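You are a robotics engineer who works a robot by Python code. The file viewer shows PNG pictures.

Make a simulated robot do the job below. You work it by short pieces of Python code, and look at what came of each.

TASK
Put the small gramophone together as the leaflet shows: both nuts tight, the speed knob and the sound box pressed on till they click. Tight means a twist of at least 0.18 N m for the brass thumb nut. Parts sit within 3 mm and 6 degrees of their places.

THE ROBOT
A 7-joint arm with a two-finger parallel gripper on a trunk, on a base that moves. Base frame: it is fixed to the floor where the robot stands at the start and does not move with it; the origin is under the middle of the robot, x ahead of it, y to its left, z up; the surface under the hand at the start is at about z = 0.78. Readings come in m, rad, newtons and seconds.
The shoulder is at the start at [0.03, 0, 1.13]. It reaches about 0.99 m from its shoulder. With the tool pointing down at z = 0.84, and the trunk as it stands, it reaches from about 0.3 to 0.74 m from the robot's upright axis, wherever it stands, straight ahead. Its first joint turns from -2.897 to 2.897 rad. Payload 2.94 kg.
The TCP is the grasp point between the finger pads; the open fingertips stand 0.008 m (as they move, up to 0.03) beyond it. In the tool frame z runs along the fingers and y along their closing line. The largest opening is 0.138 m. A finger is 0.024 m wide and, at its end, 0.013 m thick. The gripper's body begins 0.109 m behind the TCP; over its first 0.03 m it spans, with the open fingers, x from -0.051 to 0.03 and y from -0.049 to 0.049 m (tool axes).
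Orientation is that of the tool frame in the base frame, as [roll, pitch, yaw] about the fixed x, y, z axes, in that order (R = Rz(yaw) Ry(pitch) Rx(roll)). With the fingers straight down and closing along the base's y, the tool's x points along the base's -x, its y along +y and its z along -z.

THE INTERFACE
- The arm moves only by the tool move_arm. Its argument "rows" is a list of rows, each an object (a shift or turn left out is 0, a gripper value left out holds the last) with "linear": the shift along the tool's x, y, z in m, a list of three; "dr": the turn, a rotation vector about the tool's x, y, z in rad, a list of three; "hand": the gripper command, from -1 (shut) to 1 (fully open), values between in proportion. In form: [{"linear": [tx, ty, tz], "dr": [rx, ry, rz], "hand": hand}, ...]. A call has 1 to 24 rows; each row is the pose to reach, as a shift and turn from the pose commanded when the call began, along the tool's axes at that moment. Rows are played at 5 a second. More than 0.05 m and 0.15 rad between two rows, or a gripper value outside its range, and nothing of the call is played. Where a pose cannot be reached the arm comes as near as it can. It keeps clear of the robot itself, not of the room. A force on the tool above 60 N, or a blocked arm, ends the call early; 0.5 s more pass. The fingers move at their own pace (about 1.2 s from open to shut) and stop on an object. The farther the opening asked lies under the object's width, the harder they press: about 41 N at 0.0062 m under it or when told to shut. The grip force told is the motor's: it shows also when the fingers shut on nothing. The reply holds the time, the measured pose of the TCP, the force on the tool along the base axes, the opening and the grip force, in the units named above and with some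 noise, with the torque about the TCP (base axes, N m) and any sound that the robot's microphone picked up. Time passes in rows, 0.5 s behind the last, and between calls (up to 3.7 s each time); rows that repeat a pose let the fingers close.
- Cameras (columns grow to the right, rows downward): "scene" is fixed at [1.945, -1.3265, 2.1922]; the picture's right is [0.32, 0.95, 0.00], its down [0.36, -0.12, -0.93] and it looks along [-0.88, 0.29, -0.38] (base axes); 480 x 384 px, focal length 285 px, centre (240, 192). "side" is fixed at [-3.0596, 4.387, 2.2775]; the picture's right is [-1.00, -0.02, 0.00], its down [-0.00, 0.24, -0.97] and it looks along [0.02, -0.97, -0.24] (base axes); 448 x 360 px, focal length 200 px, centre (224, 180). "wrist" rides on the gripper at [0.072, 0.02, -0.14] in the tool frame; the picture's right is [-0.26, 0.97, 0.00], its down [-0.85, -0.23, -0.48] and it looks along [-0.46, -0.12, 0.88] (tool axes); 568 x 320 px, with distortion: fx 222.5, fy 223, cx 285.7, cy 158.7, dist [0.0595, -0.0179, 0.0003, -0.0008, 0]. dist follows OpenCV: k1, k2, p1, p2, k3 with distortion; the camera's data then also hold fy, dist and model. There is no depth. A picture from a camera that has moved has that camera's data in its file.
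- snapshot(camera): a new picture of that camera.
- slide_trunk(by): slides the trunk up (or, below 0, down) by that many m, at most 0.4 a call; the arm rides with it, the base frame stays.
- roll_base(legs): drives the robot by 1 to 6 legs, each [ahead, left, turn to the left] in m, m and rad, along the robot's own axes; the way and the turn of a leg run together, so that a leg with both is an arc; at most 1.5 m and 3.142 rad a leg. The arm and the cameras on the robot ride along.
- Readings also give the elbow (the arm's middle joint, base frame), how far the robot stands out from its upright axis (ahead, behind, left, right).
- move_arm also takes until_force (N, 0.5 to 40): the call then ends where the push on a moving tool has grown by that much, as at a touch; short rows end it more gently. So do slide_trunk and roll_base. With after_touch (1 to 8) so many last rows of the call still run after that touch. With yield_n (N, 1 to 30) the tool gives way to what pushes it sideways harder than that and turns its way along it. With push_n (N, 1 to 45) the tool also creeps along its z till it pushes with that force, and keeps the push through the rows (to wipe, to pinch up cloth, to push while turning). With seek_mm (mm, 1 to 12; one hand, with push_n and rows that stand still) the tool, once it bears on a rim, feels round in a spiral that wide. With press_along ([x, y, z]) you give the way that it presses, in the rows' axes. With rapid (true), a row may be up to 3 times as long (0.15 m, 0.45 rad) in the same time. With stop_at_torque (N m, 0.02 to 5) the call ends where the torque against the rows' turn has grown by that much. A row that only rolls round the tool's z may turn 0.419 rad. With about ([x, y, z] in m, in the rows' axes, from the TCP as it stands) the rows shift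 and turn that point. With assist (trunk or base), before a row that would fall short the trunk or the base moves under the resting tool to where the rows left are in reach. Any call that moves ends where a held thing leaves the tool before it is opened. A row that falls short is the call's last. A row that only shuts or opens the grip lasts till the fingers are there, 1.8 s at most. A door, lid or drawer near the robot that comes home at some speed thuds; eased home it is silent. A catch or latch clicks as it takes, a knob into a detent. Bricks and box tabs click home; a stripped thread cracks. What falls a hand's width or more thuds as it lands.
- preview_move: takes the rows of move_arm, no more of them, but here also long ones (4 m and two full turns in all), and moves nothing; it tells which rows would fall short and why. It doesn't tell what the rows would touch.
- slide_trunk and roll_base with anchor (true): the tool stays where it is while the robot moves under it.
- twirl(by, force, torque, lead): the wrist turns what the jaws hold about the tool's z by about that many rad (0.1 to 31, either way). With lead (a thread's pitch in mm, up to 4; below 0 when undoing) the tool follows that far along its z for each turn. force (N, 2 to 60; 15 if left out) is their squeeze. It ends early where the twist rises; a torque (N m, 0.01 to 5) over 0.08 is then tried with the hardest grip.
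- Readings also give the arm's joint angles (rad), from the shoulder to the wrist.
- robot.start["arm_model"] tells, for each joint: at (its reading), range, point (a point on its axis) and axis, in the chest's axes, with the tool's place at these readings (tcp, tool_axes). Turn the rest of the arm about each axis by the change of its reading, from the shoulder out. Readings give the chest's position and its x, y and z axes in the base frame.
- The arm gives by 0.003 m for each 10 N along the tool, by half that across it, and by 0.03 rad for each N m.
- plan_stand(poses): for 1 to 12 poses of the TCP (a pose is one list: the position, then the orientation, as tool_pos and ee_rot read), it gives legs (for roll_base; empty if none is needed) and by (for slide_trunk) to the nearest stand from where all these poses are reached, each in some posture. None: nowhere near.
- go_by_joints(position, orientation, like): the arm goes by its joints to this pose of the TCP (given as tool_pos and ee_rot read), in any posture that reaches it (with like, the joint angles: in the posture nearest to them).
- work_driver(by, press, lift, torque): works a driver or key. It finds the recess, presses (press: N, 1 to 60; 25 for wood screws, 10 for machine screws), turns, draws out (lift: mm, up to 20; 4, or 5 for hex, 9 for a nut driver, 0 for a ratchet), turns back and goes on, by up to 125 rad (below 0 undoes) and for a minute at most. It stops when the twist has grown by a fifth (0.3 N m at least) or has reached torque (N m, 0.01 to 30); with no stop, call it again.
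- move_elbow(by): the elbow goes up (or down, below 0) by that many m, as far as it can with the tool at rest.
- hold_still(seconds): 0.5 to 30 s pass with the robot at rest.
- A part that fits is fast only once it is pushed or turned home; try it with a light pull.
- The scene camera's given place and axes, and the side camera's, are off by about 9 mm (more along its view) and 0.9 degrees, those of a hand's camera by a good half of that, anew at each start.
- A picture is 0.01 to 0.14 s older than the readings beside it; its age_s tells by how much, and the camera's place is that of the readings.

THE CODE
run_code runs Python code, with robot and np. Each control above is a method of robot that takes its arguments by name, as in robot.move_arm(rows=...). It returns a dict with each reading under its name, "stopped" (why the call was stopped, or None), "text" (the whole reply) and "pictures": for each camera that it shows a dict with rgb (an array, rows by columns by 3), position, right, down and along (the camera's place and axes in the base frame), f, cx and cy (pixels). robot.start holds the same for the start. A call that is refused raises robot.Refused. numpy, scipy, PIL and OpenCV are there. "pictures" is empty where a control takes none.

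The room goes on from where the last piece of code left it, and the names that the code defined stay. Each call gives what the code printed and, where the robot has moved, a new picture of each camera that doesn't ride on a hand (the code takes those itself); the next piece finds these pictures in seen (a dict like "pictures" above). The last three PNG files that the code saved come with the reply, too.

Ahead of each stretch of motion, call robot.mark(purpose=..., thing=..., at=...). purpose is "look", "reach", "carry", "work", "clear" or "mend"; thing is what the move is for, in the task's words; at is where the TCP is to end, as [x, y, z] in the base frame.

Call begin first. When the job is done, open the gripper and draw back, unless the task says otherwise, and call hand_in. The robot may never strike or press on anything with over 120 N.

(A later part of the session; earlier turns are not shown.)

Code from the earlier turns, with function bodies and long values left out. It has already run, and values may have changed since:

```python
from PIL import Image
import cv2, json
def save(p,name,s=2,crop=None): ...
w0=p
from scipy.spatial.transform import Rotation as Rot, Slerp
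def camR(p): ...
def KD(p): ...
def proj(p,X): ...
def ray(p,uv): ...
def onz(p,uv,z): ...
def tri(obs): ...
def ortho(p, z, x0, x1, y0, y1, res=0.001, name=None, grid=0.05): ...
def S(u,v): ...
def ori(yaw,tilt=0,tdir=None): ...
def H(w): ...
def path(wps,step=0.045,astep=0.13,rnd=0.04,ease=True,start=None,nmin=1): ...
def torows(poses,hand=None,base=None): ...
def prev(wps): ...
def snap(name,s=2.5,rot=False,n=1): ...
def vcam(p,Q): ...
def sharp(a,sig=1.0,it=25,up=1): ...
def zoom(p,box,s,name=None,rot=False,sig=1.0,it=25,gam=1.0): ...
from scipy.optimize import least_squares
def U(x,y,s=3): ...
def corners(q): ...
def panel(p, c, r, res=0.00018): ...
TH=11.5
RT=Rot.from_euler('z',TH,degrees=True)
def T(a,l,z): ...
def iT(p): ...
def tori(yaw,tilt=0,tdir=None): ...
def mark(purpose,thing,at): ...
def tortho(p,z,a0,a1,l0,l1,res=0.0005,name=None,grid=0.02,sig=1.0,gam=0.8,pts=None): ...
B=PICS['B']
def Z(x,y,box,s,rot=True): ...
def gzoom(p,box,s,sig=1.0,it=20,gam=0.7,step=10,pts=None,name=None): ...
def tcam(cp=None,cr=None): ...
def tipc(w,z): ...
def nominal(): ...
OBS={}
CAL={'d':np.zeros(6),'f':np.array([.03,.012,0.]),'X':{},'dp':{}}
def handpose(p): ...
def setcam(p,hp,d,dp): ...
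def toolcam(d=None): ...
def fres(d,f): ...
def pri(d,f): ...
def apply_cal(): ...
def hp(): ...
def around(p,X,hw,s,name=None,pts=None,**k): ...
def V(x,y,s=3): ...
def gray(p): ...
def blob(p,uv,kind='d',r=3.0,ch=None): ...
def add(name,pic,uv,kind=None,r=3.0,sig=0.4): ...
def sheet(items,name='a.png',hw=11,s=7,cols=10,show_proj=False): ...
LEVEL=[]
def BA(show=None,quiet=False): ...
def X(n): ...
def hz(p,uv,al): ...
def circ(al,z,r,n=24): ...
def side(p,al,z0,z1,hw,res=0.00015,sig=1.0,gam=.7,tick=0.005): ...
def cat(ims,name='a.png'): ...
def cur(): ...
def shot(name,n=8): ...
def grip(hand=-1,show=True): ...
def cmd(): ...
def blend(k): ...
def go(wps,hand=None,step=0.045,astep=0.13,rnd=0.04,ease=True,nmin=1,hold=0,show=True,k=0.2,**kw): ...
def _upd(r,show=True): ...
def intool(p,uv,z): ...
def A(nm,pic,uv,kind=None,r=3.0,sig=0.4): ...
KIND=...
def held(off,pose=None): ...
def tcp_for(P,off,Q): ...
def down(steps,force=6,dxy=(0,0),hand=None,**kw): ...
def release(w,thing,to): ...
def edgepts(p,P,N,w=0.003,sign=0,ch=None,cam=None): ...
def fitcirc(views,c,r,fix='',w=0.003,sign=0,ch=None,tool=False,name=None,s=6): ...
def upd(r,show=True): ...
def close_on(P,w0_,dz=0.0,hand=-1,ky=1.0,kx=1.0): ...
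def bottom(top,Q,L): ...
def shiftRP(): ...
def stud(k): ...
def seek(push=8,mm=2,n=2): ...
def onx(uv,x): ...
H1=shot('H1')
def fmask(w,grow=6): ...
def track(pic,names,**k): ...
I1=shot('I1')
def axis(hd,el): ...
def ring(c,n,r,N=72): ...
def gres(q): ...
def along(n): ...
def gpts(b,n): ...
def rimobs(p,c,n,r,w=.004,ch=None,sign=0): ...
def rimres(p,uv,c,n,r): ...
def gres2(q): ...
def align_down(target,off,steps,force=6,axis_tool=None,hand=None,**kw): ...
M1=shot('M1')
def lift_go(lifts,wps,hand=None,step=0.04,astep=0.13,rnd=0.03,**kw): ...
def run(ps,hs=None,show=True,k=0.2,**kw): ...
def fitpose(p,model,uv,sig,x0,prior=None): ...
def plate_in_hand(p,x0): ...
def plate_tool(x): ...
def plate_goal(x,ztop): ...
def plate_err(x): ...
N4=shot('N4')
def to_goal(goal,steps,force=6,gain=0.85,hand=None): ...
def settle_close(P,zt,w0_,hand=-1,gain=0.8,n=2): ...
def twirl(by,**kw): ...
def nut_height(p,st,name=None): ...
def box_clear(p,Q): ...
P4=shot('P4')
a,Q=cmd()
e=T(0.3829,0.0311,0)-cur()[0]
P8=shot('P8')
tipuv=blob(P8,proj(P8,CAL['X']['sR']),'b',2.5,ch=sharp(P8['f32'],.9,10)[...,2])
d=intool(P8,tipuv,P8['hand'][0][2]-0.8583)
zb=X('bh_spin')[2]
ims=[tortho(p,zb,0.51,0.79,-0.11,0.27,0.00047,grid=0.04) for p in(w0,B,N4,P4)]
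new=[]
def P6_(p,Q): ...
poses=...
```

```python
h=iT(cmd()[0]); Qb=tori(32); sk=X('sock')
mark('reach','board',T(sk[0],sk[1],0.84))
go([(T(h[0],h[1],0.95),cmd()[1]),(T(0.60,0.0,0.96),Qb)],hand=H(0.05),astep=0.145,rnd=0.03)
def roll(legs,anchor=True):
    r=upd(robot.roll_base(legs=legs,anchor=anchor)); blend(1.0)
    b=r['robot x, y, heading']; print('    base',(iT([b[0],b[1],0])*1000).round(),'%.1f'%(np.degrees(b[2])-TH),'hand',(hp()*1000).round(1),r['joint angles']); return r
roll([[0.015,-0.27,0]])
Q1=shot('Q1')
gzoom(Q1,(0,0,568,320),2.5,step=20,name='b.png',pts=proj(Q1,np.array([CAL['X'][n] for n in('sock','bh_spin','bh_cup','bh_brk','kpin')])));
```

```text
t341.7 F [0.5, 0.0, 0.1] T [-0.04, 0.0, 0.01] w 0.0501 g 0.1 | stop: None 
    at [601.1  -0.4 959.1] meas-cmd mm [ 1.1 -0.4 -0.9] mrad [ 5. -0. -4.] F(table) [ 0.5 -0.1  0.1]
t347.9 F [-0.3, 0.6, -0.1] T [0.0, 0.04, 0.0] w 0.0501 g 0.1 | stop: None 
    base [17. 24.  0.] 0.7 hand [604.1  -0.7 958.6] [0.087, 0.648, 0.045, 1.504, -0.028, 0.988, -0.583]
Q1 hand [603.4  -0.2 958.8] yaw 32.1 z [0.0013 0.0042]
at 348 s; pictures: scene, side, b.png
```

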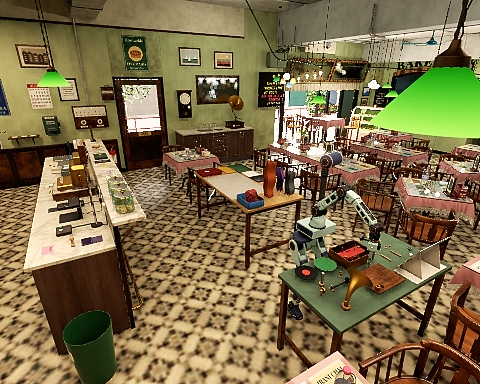

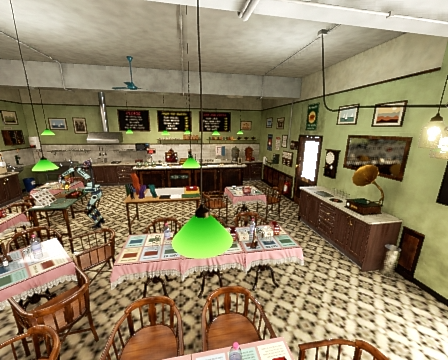

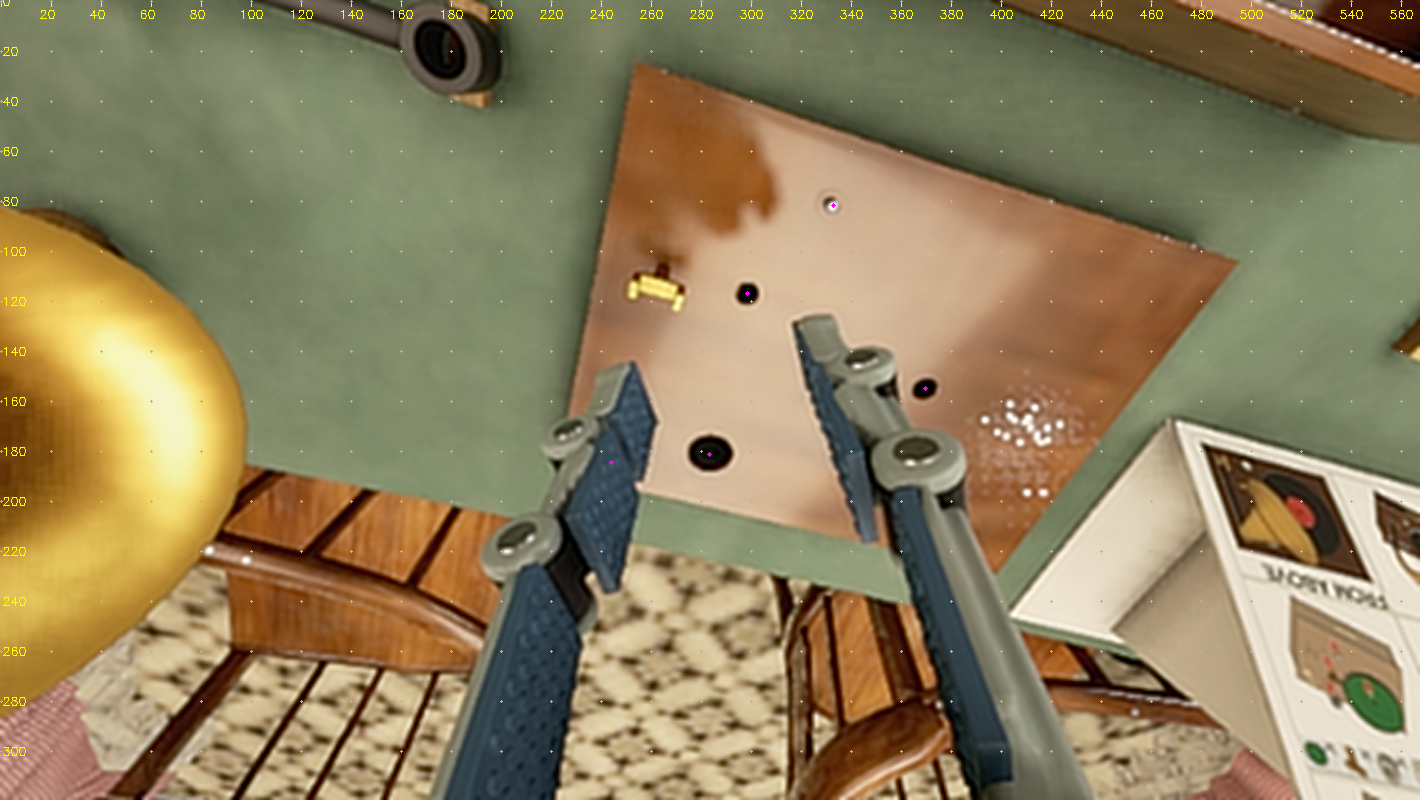

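```python
KIND['bh_cup']=('d',10)
add('bNR','Q1',V(636,62,2.5),sig=.5);add('bNL','Q1',V(1240,260,2.5),sig=.5);add('bNR','N4',V(1353,556),sig=.7);add('bNR','P4',V(258,301,2.5),sig=.7);add('bNL','O1',(254.8,226.8),sig=.7)
add('bFR','w0',V(853,429,2.5),sig=.7); LEVEL.append(('bh_spin','bNR','bNL','bFR','bFL'))
add('bh_cup','Q1',(283.4,181),'d',10); del OBS['bh_cup']['C1'],OBS['bh_cup']['B']
track('Q1',['bh_brk','bh_spin'],name=None,show=['bNR','bNL','bFR','bFL','bh_cup','bh_spin','bh_brk'])
hw=[V(*q,2.5) for q in[(675,438),(755,560),(680,664),(595,540),(730,470),(740,625),(615,625),(620,468)]]
hq=[V(*q,2.5) for q in[(5,211),(100,255),(200,335),(245,430),(215,535),(120,625),(5,714)]]
def circres(p,uv,c,n,r):
    m=proj(p,RT.apply(ring(c,n,r,720)[0])); m=np.nan_to_num(m,nan=1e4); uv=np.array(uv)
    d=np.linalg.norm(m[None]-uv[:,None],axis=2); i=d.argmin(1); t=m[(i+1)%720]-m[i-1]; t/=np.linalg.norm(t,axis=1)[:,None]+1e-9
    e=uv-m[i]; return e[:,0]*t[:,1]-e[:,1]*t[:,0]
best=[]
for hd in(90,120,150,180):
  for el in(25,50):
    s=least_squares(lambda q:np.r_[circres(w0,hw,q[:3],axis(q[3],q[4]),q[5]),circres(Q1,hq,q[:3],axis(q[3],q[4]),q[5])],[.64,-.22,.96,np.radians(hd),np.radians(el),.075],x_scale=[.01]*3+[.1,.1,.01],diff_step=1e-3)
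    best.append((s.cost,s.x))
best.sort(key=lambda t:t[0])
for c_,q in best[:4]: print(round(c_,2),q[:3].round(3),np.degrees(q[3:5]).round(),q[5].round(3))
```

```text
bNR       [528.6 -60.5 806.7] sd [0.6 0.5 0.5] Q1:0.3 N4:0.7 P4:0.3
bNL       [528.3 248.7 806.7] sd [0.6 0.8 0.5] Q1:0.3 O1:0.5
bFR       [760.6 -59.1 806.7] sd [2.4 1.9 0.5] w0:0.0
bFL       [756.8 250.8 806.7] sd [0.6 0.7 0.5] P1:0.6 P2:0.5
bh_cup    [716.9  27.9 806.7] sd [0.8 0.7 0.5] w0:0.1 Q1:0.0
bh_spin   [637.5 133.9 806.7] sd [0.6 0.5 0.5] C1:0.1 B:0.1 w0:0.1 J1:0.1 J2:0.1
bh_brk    [612.9  18.  806.7] sd [0.4 0.3 0.5] F3:0.2 B:0.3 D3:0.1 E3:0.2 w0:0.2 N4:0.8 P4:0.1 P5:0.1 Q1:0.1
Q1 hand [603.3  -0.5 958.7] z [0.0011 0.0039] res {'bh_brk': 0.1}
7.82 [ 0.691 -0.219  0.971] [98. 28.] 0.09
7.82 [ 0.691 -0.219  0.971] [98. 28.] 0.09
7.82 [ 0.691 -0.219  0.971] [98. 28.] 0.09
7.82 [ 0.691 -0.219  0.971] [98. 28.] 0.09
at 348 s; pictures: none, as the robot has not moved
```

```python
sk=np.array([0.7190,-0.0285,0.835])
go([(T(sk[0]-.005,sk[1],0.905),Qb),(T(sk[0],sk[1],0.865),Qb),(T(sk[0],sk[1],0.845),Qb)],hand=H(0.048),step=0.035,rnd=0.025)
Q2=shot('Q2')
add('sock','Q2',proj(Q2,CAL['X']['sock']),'d',14,.5)
track('Q2',['bh_cup','bh_spin'],name=None,show=['sock'])
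gzoom(Q2,(160,40,500,260),3.5,step=20,name='b.png',pts=proj(Q2,np.array([CAL['X'][n] for n in('sock','bh_spin','bh_cup','bFR','bFL')])));
```

```text
t349.7 F [-0.6, 0.6, -0.4] T [0.01, -0.02, 0.02] w 0.0475 g 0.0 | stop: None 
    at [716.5 -29.5 845.7] meas-cmd mm [-2.5 -1.   0.7] mrad [ 2. -2.  0.] F(table) [-0.5  0.7 -0.4]
Q2 hand [716.2 -29.4 845.4] yaw 32.1 z [0.0023 0.0018]
skip bh_spin [-2.2 -2.4]
sock      [719.3 -28.3 834.9] sd [1.  0.6 1.1] w0:0.4 B:0.7 P4:0.7 Q2:0.2
Q2 hand [716.4 -29.8 845.5] z [0.0024 0.0017] res {}
at 350 s; pictures: scene, side, b.png
```

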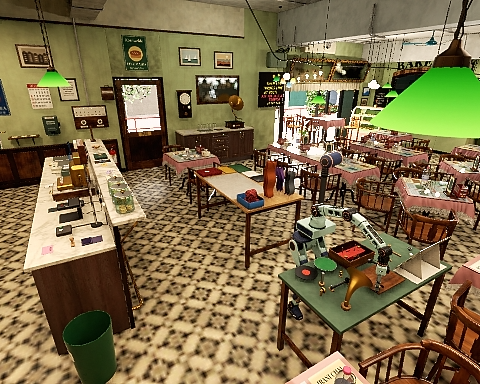

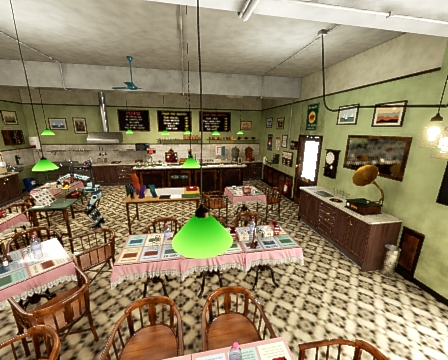

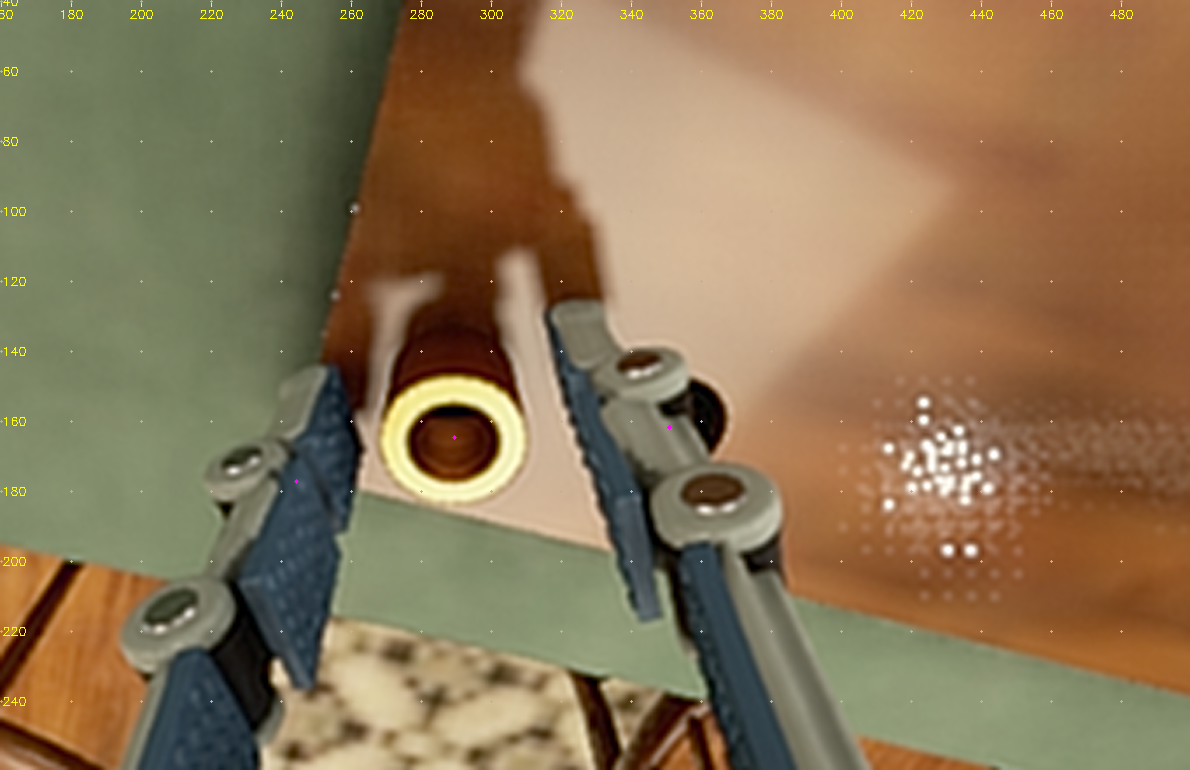

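```python
settle_close(X('sock'),0.0040,0.048,hand=-1,gain=0.7)
Q3=shot('Q3')
mark('carry','board',T(0.4296,0.0117,0.90))
a,Q=cmd(); r=run([(a+[0,0,z/1000],Q) for z in np.cumsum([1,2,3,3,3,3,0,0])],k=0.05)
Q4=shot('Q4')
Image.fromarray(np.vstack([gzoom(p,(0,0,568,260),2.5,step=20) for p in(Q3,Q4)])).save('b.png')
```

```text
offset in tool [-3.3 -0.2  6.6]
t351.6 F [0.5, -1.5, 0.5] T [-0.05, -0.06, -0.07] w 0.0321 g 40.7 | stop: None 
    at [719.7 -27.1 840.1] meas-cmd mm [-0.8  0.5  1.5] mrad [-1. -1.  0.] F(table) [ 0.3 -0.7 -0.1]
Q3 hand [719.6 -27.5 840.3] yaw 32.1 z [ 0.0028 -0.0007]
t354.2 F [0.0, 0.2, -3.8] T [-0.44, -0.44, -0.04] w 0.0321 g 40.5 | stop: None 
    at [721.1 -27.5 853.1] meas-cmd mm [ 0.8 -0.  -0.9] mrad [-1. -6.  3.] F(table) [-0.1 -0.2 -4.2]
Q4 hand [720.4 -27.3 853.4] yaw 32.2 z [ 0.0066 -0.0011]
at 354 s; pictures: scene, side, b.png
```

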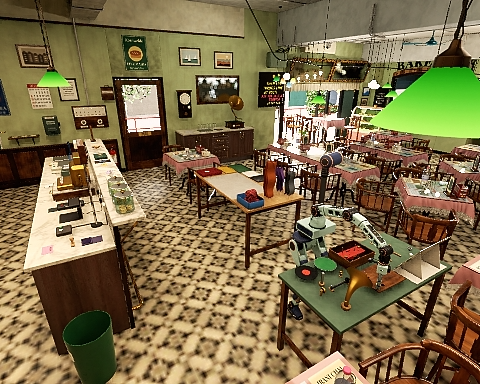

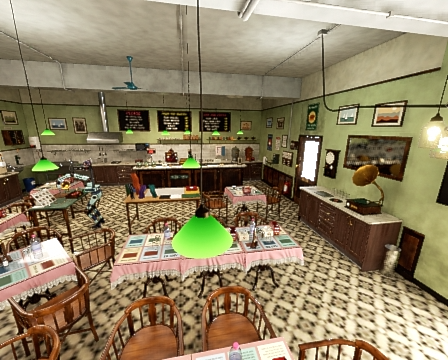

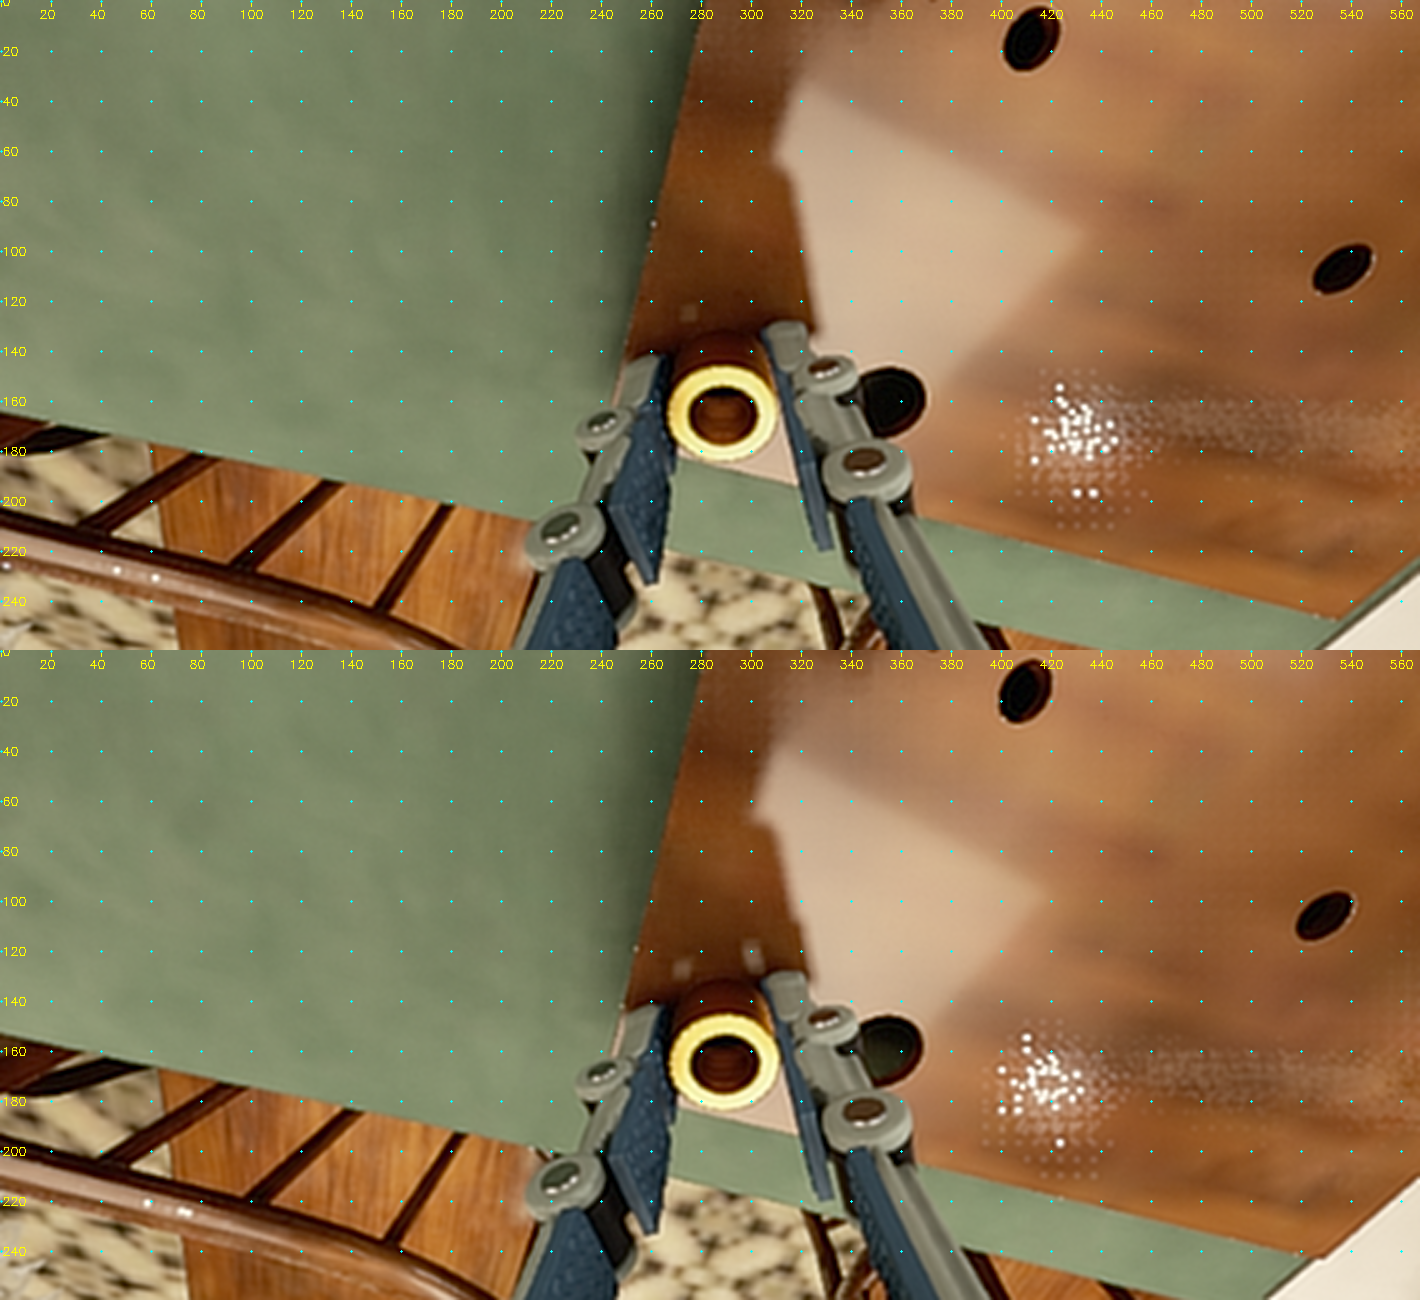

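```python
BM={n:X(n).copy() for n in('sock','bh_brk','bh_spin','bh_cup','bFL','bNL','bNR','kpin')}; BM['bFR']=np.array([0.7573,-0.0602,BM['bFL'][2]])
S0=BM['sock'].copy()
def board_obs(p,x,corner=None):
    c=toolcam(); pr=lambda k: proj(c,Rot.from_rotvec(x[:3]).apply(BM[k]-S0)+x[3:])
    uv={}
    for k,r in(('bh_brk',14),('bh_spin',14)): uv[k]=(blob(p,pr(k),'d',r),.3)
    t=np.radians(np.arange(0,360,5)); N=Rot.from_rotvec(x[:3]).apply(np.c_[np.cos(t),np.sin(t),0*t])
    e,_=edgepts(p,x[3:]+0.0103*N,N,.002,1,(.3,.7,0),c); el=cv2.fitEllipse(e.astype(np.float32)); 
    m=proj(c,x[3:]+0.0103*N); el0=cv2.fitEllipse(m.astype(np.float32)); uv['sock']=(pr('sock')+np.array(el[0])-el0[0],.25)
    if corner is not None: uv['bFL']=(np.array(corner),.8)
    return uv
def board_pose(p,x0,corner=None):
    x=x0
    for it in range(2):
        o=board_obs(p,x,corner); c=toolcam()
        f=lambda x: np.r_[np.concatenate([(proj(c,Rot.from_rotvec(x[:3]).apply(BM[k]-S0)+x[3:])-u)/s for k,(u,s) in o.items()]),(x[5]-x0[5])/.0007]
        s=least_squares(f,x,x_scale=[.01]*3+[.001]*3); x=s.x
    print({k:u.round(1).tolist() for k,(u,_) in o.items()},s.fun.round(1)); return x
ah,Qh=Q3['hand']; x0=np.r_[(Qh.inv()*RT).as_rotvec(),Qh.inv().apply(T(*S0)-ah)]
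xa=board_pose(Q3,x0,V(1337,618,2.5))
x1=xa.copy(); x1[:3]=(Rot.from_rotvec([0.028,0,0])*Rot.from_rotvec(xa[:3])).as_rotvec()
xb=board_pose(Q4,x1,V(1323,1258-650,2.5))
for x in(xa,xb): print(((Rot.from_rotvec(x[:3])*Rot.from_rotvec(x0[:3]).inv()).as_rotvec()*1000).round(1),(x[3:]*1000).round(1),(x0[3:]*1000).round(1))
def board_world(x,pose=None):
    a,Q=pose or cur(); return {k:iT(a+Q.apply(Rot.from_rotvec(x[:3]).apply(v-S0)+x[3:])) for k,v in BM.items()}
for k,v in board_world(xb).items(): print(k,((v-BM[k])*1000).round(1))
```

```text
{'bh_brk': [411.8, 15.4], 'bh_spin': [536.4, 107.0], 'sock': [288.8, 166.1], 'bFL': [534.5, 246.9]} [ 0.9  2.3  0.1 -1.1 -1.1 -1.5  0.7 -1.4 -2.9]
{'bh_brk': [409.3, 16.3], 'bh_spin': [529.0, 105.9], 'sock': [289.5, 165.6], 'bFL': [528.9, 242.9]} [ 1.   1.3 -0.2 -1.  -0.9 -0.5  0.6 -0.2 -1. ]
[ 2.6 16.3 -3.9] [-0.2 -0.1  3.4] [ 0.6 -0.5  5.4]
[35.6  6.7  0.4] [0.3 0.6 2.7] [ 0.6 -0.5  5.4]
sock [ 0.5  1.3 15.8]
bh_brk [ 1.   0.3 12.4]
bh_spin [1.  0.2 8.9]
bh_cup [ 1.   0.3 13.8]
bFL [0.9 0.3 6.9]
bNL [0.9 0.  3.1]
bNR [ 1.   0.2 13.6]
kpin [ 0.8  0.5 10.6]
bFR [ 1.   0.4 17.5]
at 354 s; pictures: none, as the robot has not moved
```

```python
o=board_obs(Q3,xa,V(1337,618,2.5))
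for k,(u,s) in o.items(): add(k,'Q3',u,sig=.4 if k!='bFL' else .8)
OBS['sock']['Q2']=(np.array([289.4,165.6]),.5)
BA(['sock','bh_brk','bh_spin','bFL','bh_cup'],quiet=True)
BM={n:X(n).copy() for n in('sock','bh_brk','bh_spin','bh_cup','bFL','bNL','bNR','kpin')}; BM['bFR']=np.array([0.7573,-0.0602,BM['bFL'][2]]); S0=BM['sock'].copy()
ah,Qh=Q3['hand']; x0=np.r_[(Qh.inv()*RT).as_rotvec(),Qh.inv().apply(T(*S0)-ah)]
xa=board_pose(Q3,x0,V(1337,618,2.5)); x1=xa.copy(); x1[:3]=(Rot.from_rotvec([0.03,0,0])*Rot.from_rotvec(xa[:3])).as_rotvec()
xb=board_pose(Q4,x1,V(1323,1258-650,2.5))
for x in(xa,xb): print(((Rot.from_rotvec(x[:3])*Rot.from_rotvec(x0[:3]).inv()).as_rotvec()*1000).round(1),(x[3:]*1000).round(1),(x0[3:]*1000).round(1))
for k,v in board_world(xb).items(): print(k,((v-BM[k])*1000).round(1))
print(X('stip')-BM['bh_spin'],X('btip')-BM['bh_brk'],X('p_bar')-BM['bh_brk'],np.mean([X(k) for k in('cFL','cFR','cNL','cNR')],0)-np.mean([BM[k] for k in('bFL','bFR','bNL','bNR')],0))
```

```text
sock      [720.9 -27.6 835. ] sd [0.8 0.4 1. ] w0:0.2 B:1.3 P4:1.0 Q2:0.2 Q3:0.3
bh_brk    [612.4  18.2 807.1] sd [0.3 0.3 0.5] F3:0.1 B:0.2 D3:0.1 E3:0.1 w0:0.1 N4:0.9 P4:0.1 P5:0.2 Q1:0.1 Q3:0.2
bh_spin   [637.2 134.3 807. ] sd [0.4 0.4 0.5] C1:0.2 B:0.1 w0:0.2 J1:0.0 J2:0.1 Q3:0.2
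bFL       [756.8 250.3 806.9] sd [0.5 0.7 0.5] P1:0.7 P2:0.4 Q3:1.3
bh_cup    [716.6  28.1 807. ] sd [0.8 0.7 0.5] w0:0.0 Q1:0.0
{'bh_brk': [411.8, 15.4], 'bh_spin': [536.4, 107.0], 'sock': [288.8, 166.1], 'bFL': [534.5, 246.9]} [ 0.7  0.6 -0.3 -0.6 -0.6 -0.1  0.5  0.  -0. ]
{'bh_brk': [409.3, 16.3], 'bh_spin': [529.1, 105.9], 'sock': [289.5, 165.6], 'bFL': [528.9, 242.9]} [ 0.5  0.3 -0.2 -0.6 -0.3  0.1  0.1  0.5  0.3]
[-0.5  5.2 -0.6] [-1.4 -0.3  4.9] [-1.2 -0.3  4.9]
[27.1  0.5  2.7] [-1.2  0.3  5.1] [-1.2 -0.3  4.9]
sock [ 0.4  1.2 13.3]
bh_brk [ 1.   0.7 10.4]
bh_spin [1.2 0.6 7.9]
bh_cup [ 1.   0.5 11.9]
bFL [1.5 0.3 7.2]
bNL [1.5 0.7 3.3]
bNR [ 0.9  0.8 10.8]
kpin [0.9 1.  8.8]
bFR [ 0.8  0.4 14.7]
[-0.2891  0.0396  0.0986] [-0.2899  0.0392  0.0894] [-0.2897  0.0395  0.0212] [-0.2898  0.0395  0.057 ]
at 354 s; pictures: none, as the robot has not moved
```

```python
SHB=np.array([-0.2897,0.0395,0])
def board_goal(x,ztop,shift=SHB):
    Q=RT*Rot.from_rotvec(x[:3]).inv(); s=S0+shift+[0,0,ztop-BM['bh_spin'][2]]
    return T(*s)-Q.apply(x[3:]),Q
def board_err(x):
    W=board_world(x)
    for k in('bh_spin','bh_brk','bNL','bFL','bNR','bFR'): print('   %-8s'%k,((W[k]-BM[k]-SHB)*1000)[:2].round(1),'z %.1f'%(W[k][2]*1000))
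g1=board_goal(xb,0.84,np.zeros(3)); g2=board_goal(xb,0.952,np.array([-0.025,0.003,0])); g3=board_goal(xb,0.952); g4=board_goal(xb,0.928); g5=board_goal(xb,0.919)
go([g1,g2,g3,g4,g5],step=0.024,rnd=0.022,k=0.1)
Q5=shot('Q5')
xc=board_pose(Q5,xb); print((Rot.from_rotvec(xc[:3])*Rot.from_rotvec(xb[:3]).inv()).as_rotvec()*1000,(xc[3:]-xb[3:])*1000)
board_err(xb)
gzoom(Q5,(0,0,568,320),2.5,step=20,name='b.png',pts=proj(Q5,np.array([CAL['X'][n] for n in('stip','btip','tt','lBR')])));
```

```text
t359.4 F [0.2, -0.4, -3.5] T [-0.44, -0.43, -0.02] w 0.0321 g 41.2 | stop: None 
    at [430.6  10.7 951.6] meas-cmd mm [ 0.2 -0.2 -0.5] mrad [ 0. -2. -3.] F(table) [ 0.1 -0.4 -3.5]
Q5 hand [430.5  10.6 951.4] yaw 32.2 z [-0.0102  0.0237]
{'bh_brk': [409.5, 16.7], 'bh_spin': [529.3, 107.0], 'sock': [289.6, 165.5]} [ 0.5  1.   0.  -0.8 -0.5 -0.4 -0.8]
[  2.3358 -14.984    4.0317] [ 0.4996  0.1706 -0.549 ]
   bh_spin  [ 0.5 -0.2] z 918.4
   bh_brk   [ 0.3 -0.1] z 918.4
   bNL      [0.7 0. ] z 918.4
   bFL      [ 0.7 -0.4] z 918.4
   bNR      [0.1 0. ] z 918.2
   bFR      [ 0.1 -0.4] z 918.3
at 359 s; pictures: scene, side, b.png
```

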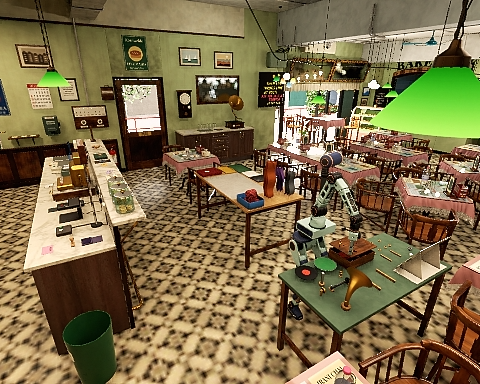

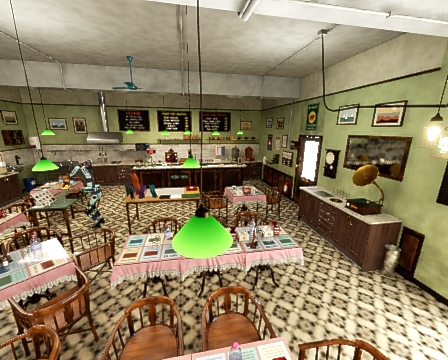

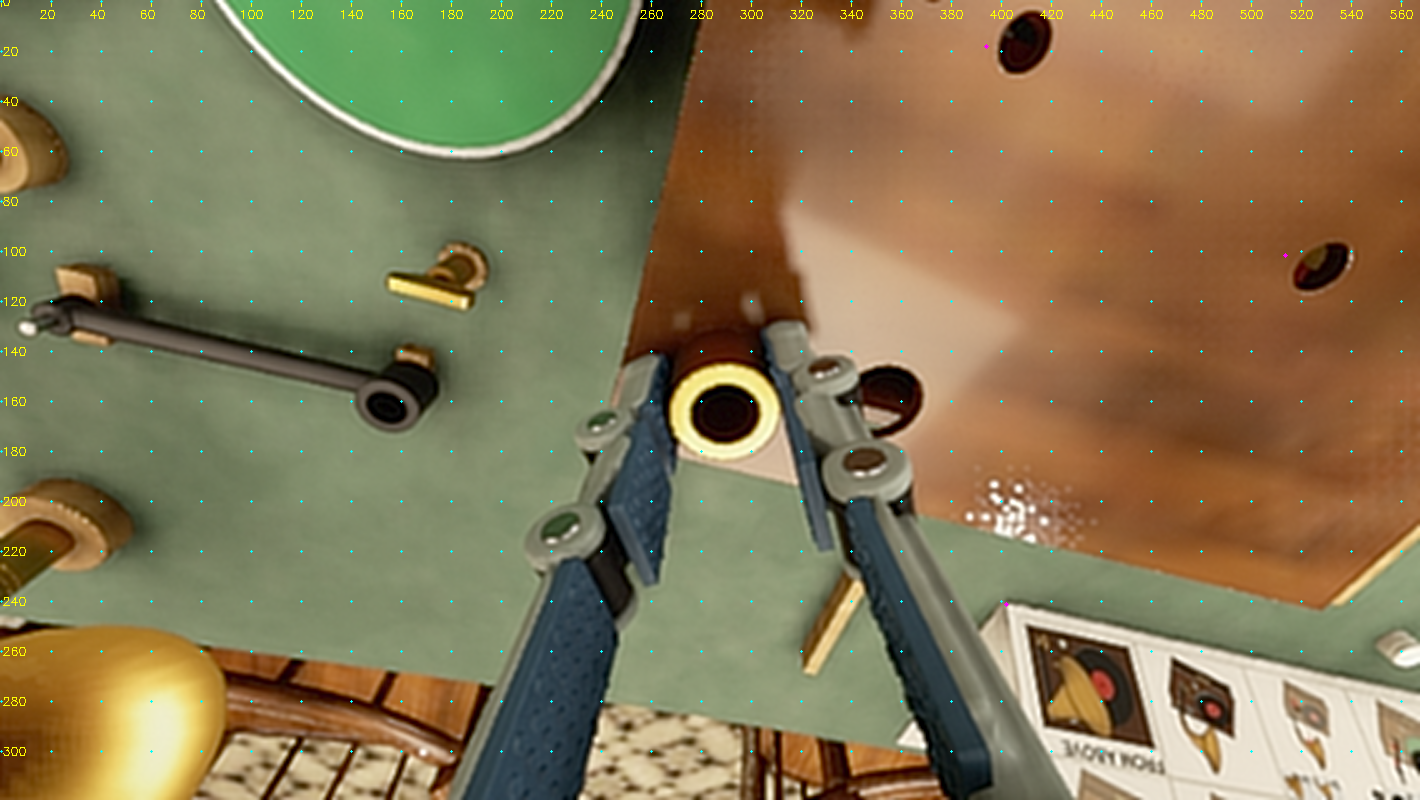

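```python
r=to_goal(board_goal(xb,0.9),[2,2.5,2,2,2,2,2,2,2,2,2.5,2.5,2],force=4,gain=0.5)
Q6=shot('Q6')
track('Q6',['stip','btip'],name=None,tol=4)
board_err(xb)
gzoom(Q6,(200,0,568,280),3.5,step=20,name='b.png',pts=proj(Q6,np.array([CAL['X'][n] for n in('stip','btip','tt','lBR')])));
```

```text
corr [-0.1  0.2  0. ] [-0.2  0.2  0.9]
t362.3 F [-1.1, -0.3, -3.4] T [-0.44, -0.4, 0.0] w 0.0321 g 41.2 | stop: None 
    at [430.8  11.3 926. ] meas-cmd mm [0.5 0.3 1.5] mrad [ 1. -0.  1.] F(table) [-1.1 -0.1 -3.4]
    went down 25.4 of 27.5
Q6 hand [430.4  11.1 925.4] yaw 32.3 z [-0.01    0.0232]
Q6 hand [430.1  10.6 925.7] z [-0.0102  0.0233] res {'stip': 0.5, 'btip': 0.4}
   bh_spin  [-0.3 -0.3] z 892.5
   bh_brk   [-0.2 -0.3] z 892.6
   bNL      [-0.3 -0.3] z 892.5
   bFL      [-0.3 -0.2] z 892.5
   bNR      [-0.2 -0.3] z 892.5
   bFR      [-0.2 -0.2] z 892.5
at 362 s; pictures: scene, side, b.png
```

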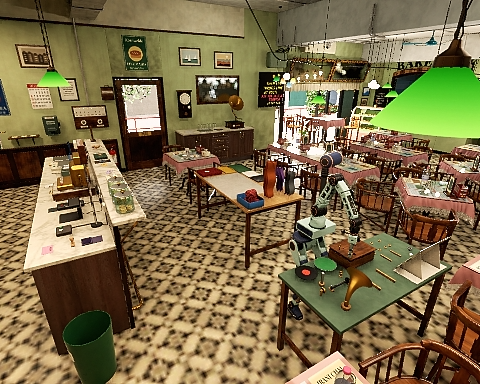

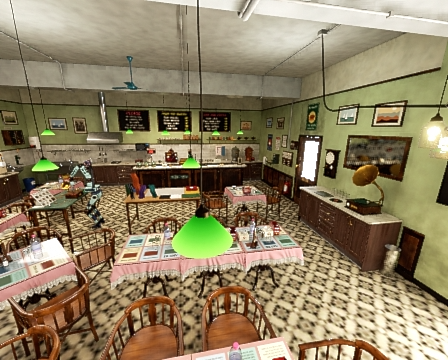

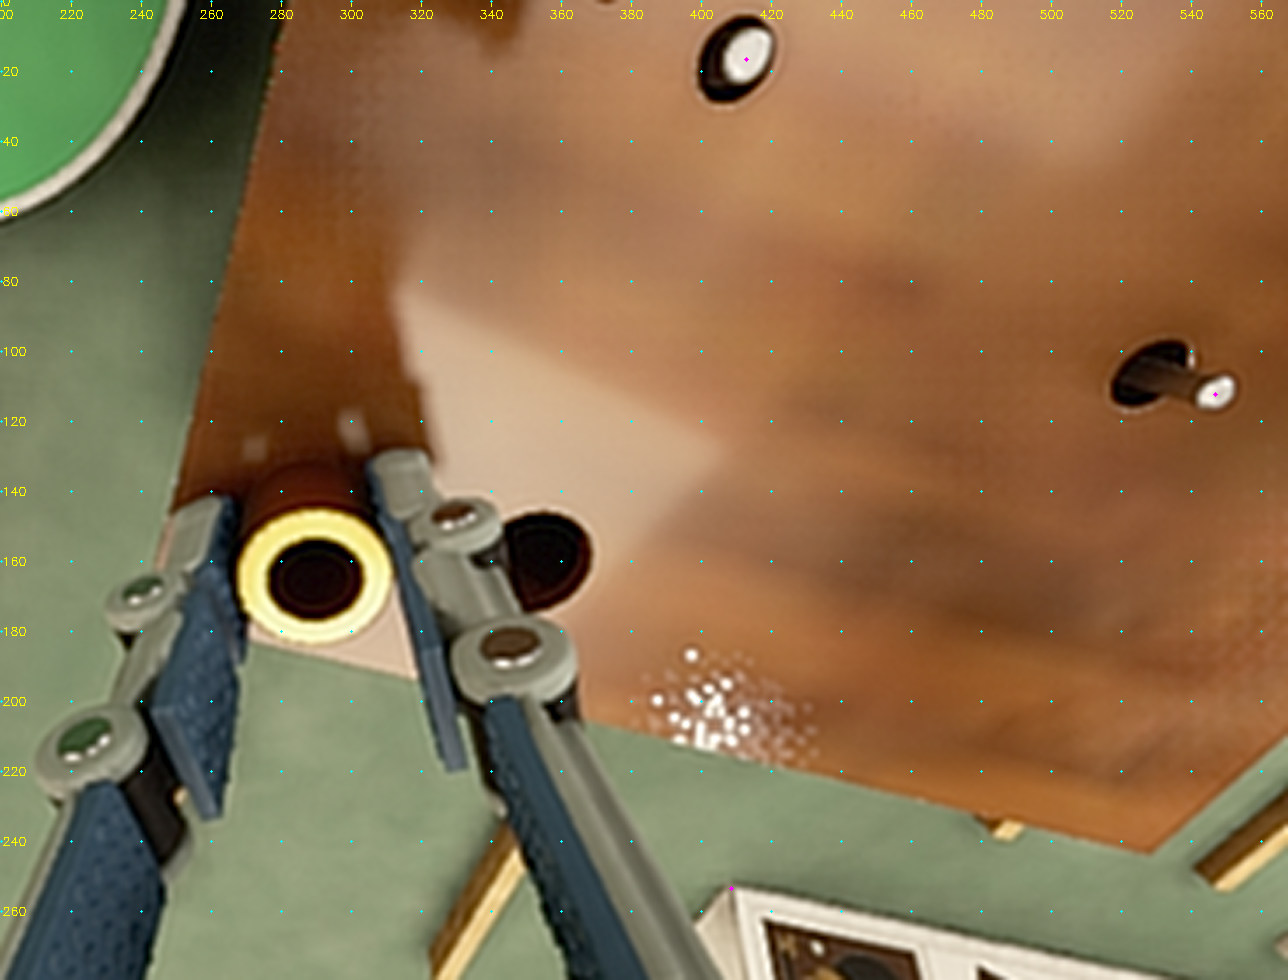

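```python
r=to_goal(board_goal(xb,0.9),[2,2,2,2,2,2,1.5,1.5,1.5,1.5,1.3,1.2,1.2,1.2,1.2,1.2,1.2,1.2],force=7,gain=0.3)
Q7=shot('Q7')
track('Q7',['stip','btip'],name=None,tol=4)
xd=board_pose(Q7,xb); board_err(xd); print(blob(Q7,(529,107),'d',3))
gzoom(Q7,(200,0,568,280),3.5,step=20,name='b.png',pts=proj(Q7,np.array([CAL['X'][n] for n in('stip','btip','tt','lBR')])));
```

```text
corr [0.1 0.1 0. ] [-0.   0.1 -0.1]
t365.8 F [-0.4, 0.5, -3.6] T [-0.19, -0.17, 0.1] w 0.0321 g 41.0 | stop: stopped in row 15: the force on the tool changed by as much as was asked; the commanded pose now lies on the row's line, as far along as the tool got 
    at [430.6  11.9 906.2] meas-cmd mm [0.2 0.7 0. ] mrad [3. 2. 0.] F(table) [-0.3  0.6 -3.6]
    went down 19.5 of 27.7
Q7 hand [430.7  11.  905.7] yaw 32.3 z [-0.0119  0.0257]
Q7 hand [429.7  10.5 905.7] z [-0.0119  0.0257] res {'btip': 0.2}
{'bh_brk': [406.6, 17.2], 'bh_spin': [526.2, 105.2], 'sock': [289.6, 165.5]} [ 0.3  0.6  0.  -0.5 -0.3 -0.2 -0.4]
   bh_spin  [-0.8 -0.5] z 871.2
   bh_brk   [-0.4 -0.6] z 870.2
   bNL      [-1.2 -0.9] z 868.6
   bFL      [-1.3 -0.1] z 874.8
   bNR      [-0.1 -0.9] z 867.5
   bFR      [-0.2 -0.1] z 873.7
[528.3847 103.6655]
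at 366 s; pictures: scene, side, b.png
```

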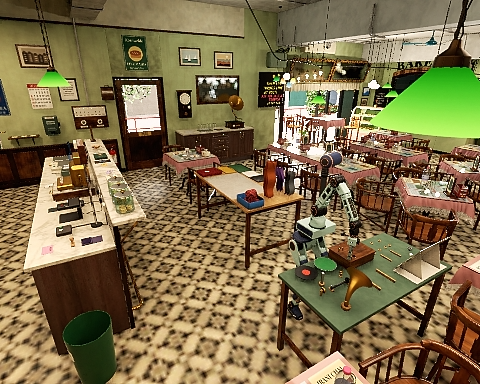

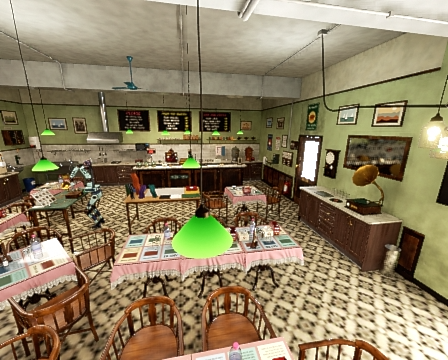

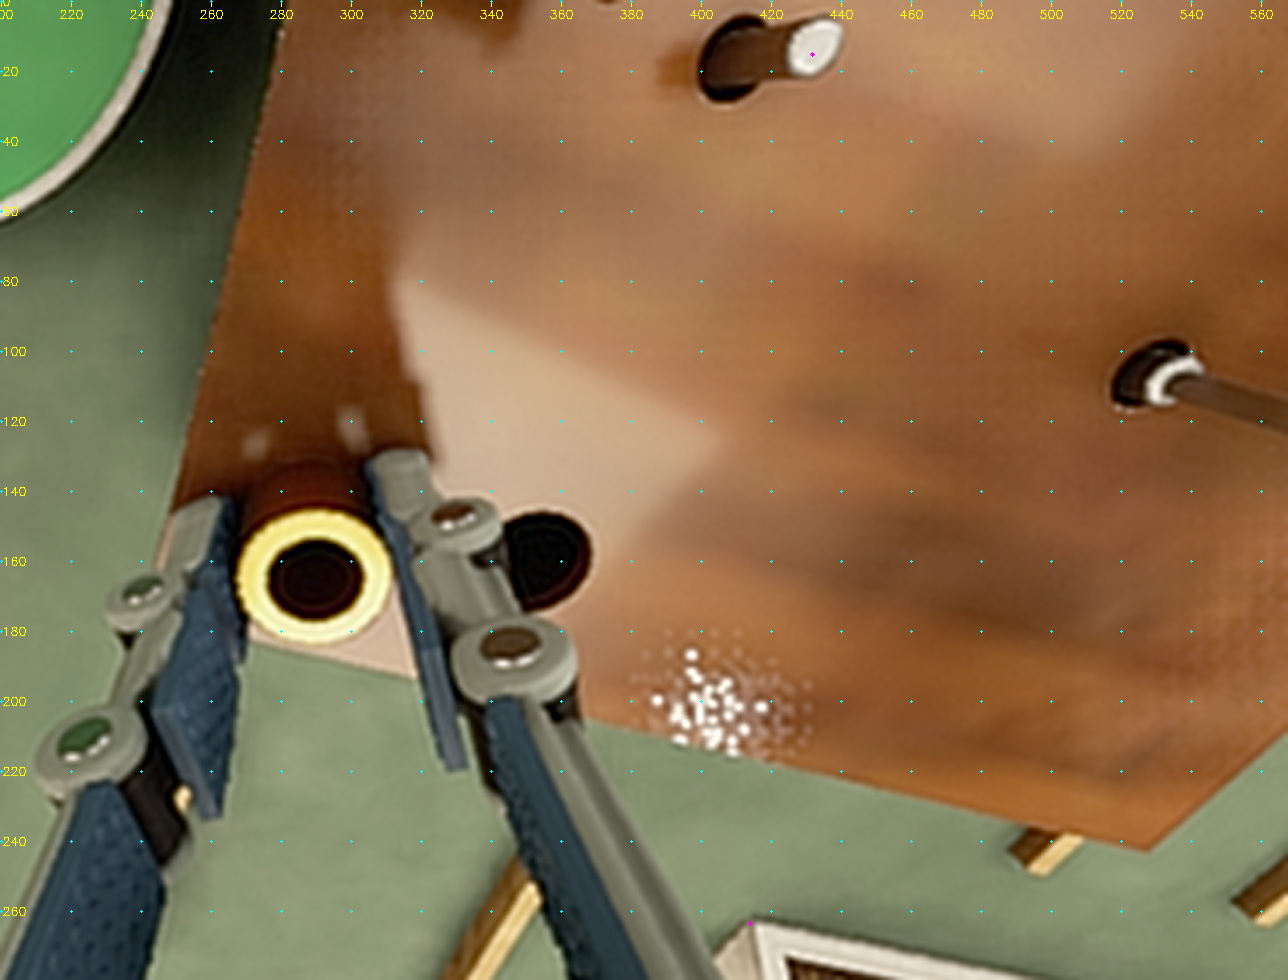

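```python
for n in('stip','btip'):
    for k in('Q6','Q7'): OBS[n].pop(k,None)
for n in('sock','bh_brk','bh_spin','bh_cup','bFL','bNL','bNR','bFR','kpin'):
    OBS['o_'+n]=OBS.pop(n); CAL['X']['o_'+n]=CAL['X'].pop(n)
LEVEL[:]=[tuple('o_'+n if n in('bh_brk','bh_spin','bh_cup','bFL','bNL','bNR','bFR') else n for n in g) for g in LEVEL]
h=iT(cmd()[0])
release(0.046,'board',T(h[0],h[1],0.97))
Q8=shot('Q8')
mark('reach','speed knob',T(0.575,0.6274,0.812))
go([(T(h[0],h[1],0.965),Qb),(T(0.50,0.16,0.985),tori(5))],hand=H(0.04),rnd=0.025)
Q9=shot('Q9')
roll([[-0.015,0.275,0]],anchor=False)
Q10=shot('Q10')
Image.fromarray(np.vstack([gzoom(Q8,(0,0,568,270),2.2,step=20),gzoom(Q10,(0,0,568,270),2.2,step=20)])).save('b.png')
```

```text
Q8 hand [428.4  12.1 904.8] yaw 32.3 z [-0.013   0.0256]
t368.5 F [-0.8, 0.3, -0.7] T [-0.03, 0.0, -0.02] w 0.0406 g 0.1 | stop: None 
    at [500.6 161.9 982.9] meas-cmd mm [ 0.6  1.9 -2.1] mrad [-5.  1. -2.] F(table) [-0.7  0.5 -0.7]
Q9 hand [500.5 162.  983.5] yaw 4.9 z [-0.0005 -0.0034]
t371.5 F [-0.1, 0.8, 0.0] T [0.03, 0.01, 0.0] w 0.0406 g 0.1 | stop: None 
    base [  0. 293.   0.] 0.5 hand [483.7 430.6 984.4] [-0.241, 0.417, 0.058, 1.817, -0.031, 0.909, 0.239]
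Q10 hand [484.  431.1 983.7] yaw 4.8 z [ 0.0009 -0.0016]
at 371 s; pictures: scene, side, b.png
```

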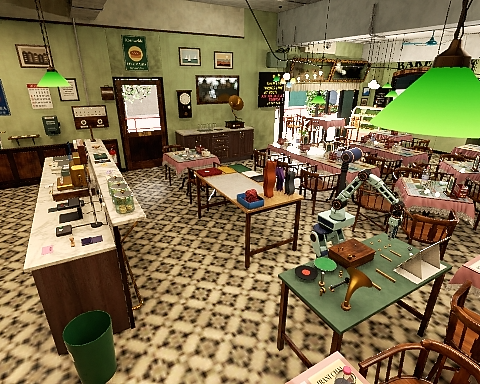

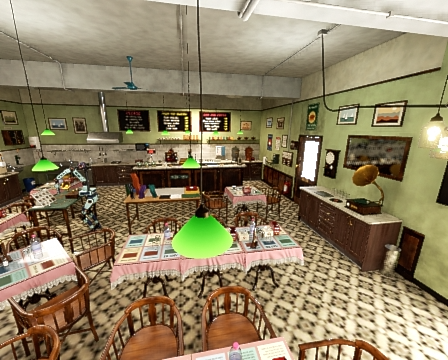

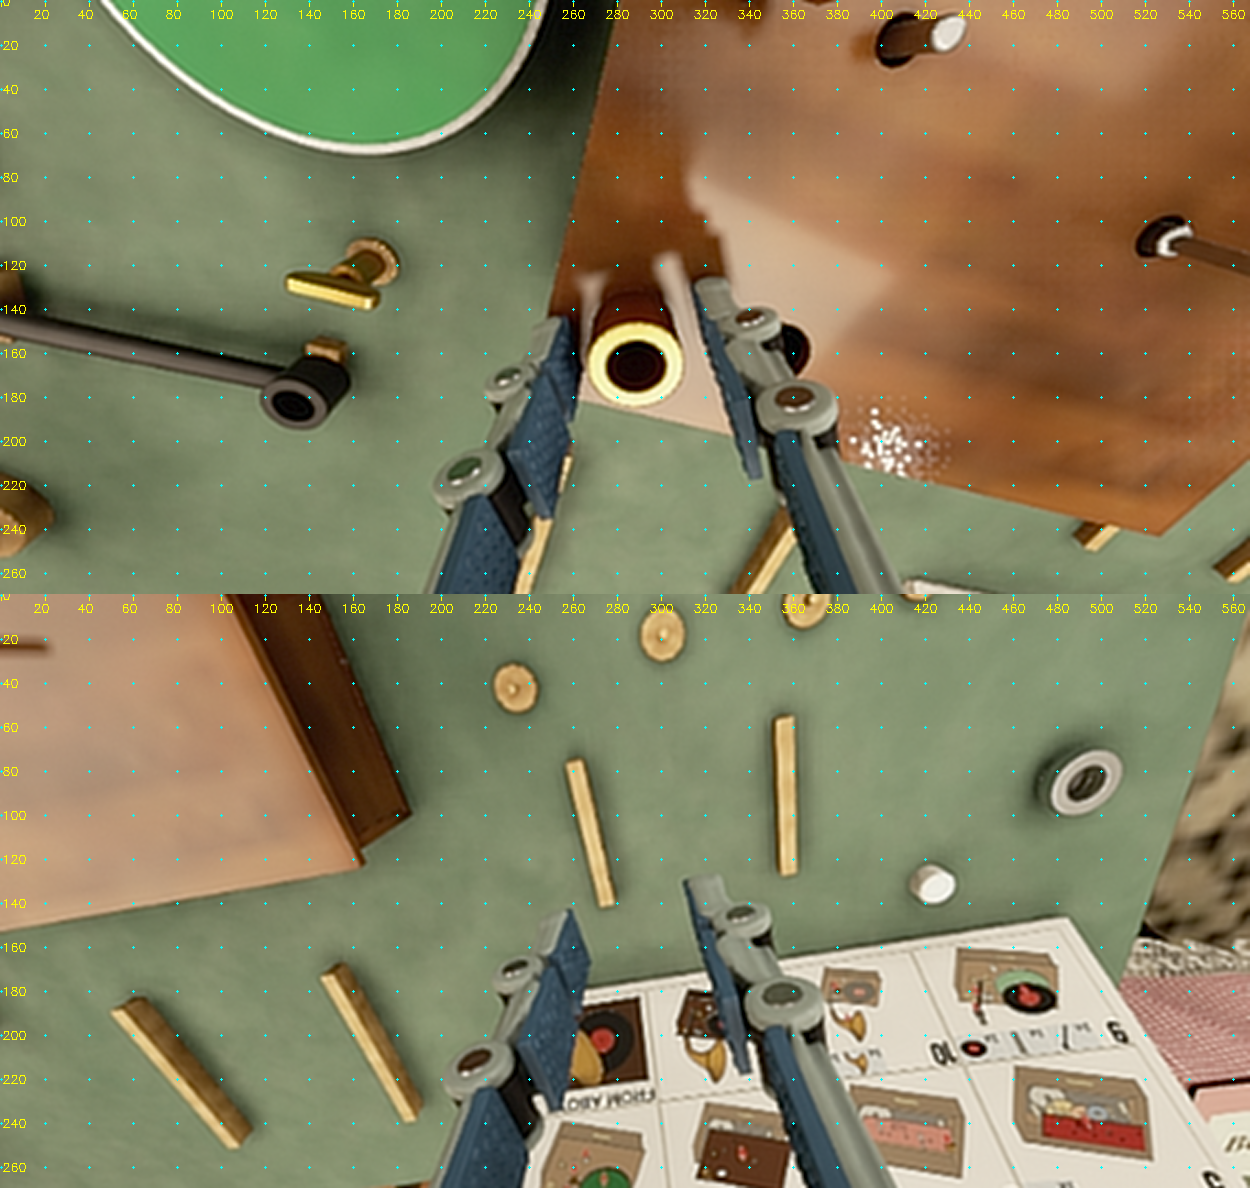

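```python
new=[]
A('knob','Q10',(424.8,131.8),sig=.6);A('cup','Q10',(493.8,84.8),'d',10,.6);A('lBL','Q10',(484,145.8),sig=.8)
A('bFL','Q10',(162,123.6),sig=.6);A('bFL','Q8',(528,243),sig=.6);A('sock','Q8',(288.7,165.2),sig=.4)
c=proj(Q9,T(*(BM['bFL']+SHB+[0,0,.065]))); print(c); A('bFL','Q9',c,sig=3)
c=proj(Q9,T(*(BM['sock']+SHB+[0,0,.065]))); print(c); A('sock','Q9',c,'d',16,.6)
sheet(new,'b.png',cols=15,s=6,hw=16)
cat([gzoom(Q10,(120,70,200,140),8),gzoom(Q9,(0,0,568,200),1.8,step=20)])
```

```text
[409.2787  60.9557]
[113.3316  81.8229]
at 371 s; pictures: b.png, a.png
```

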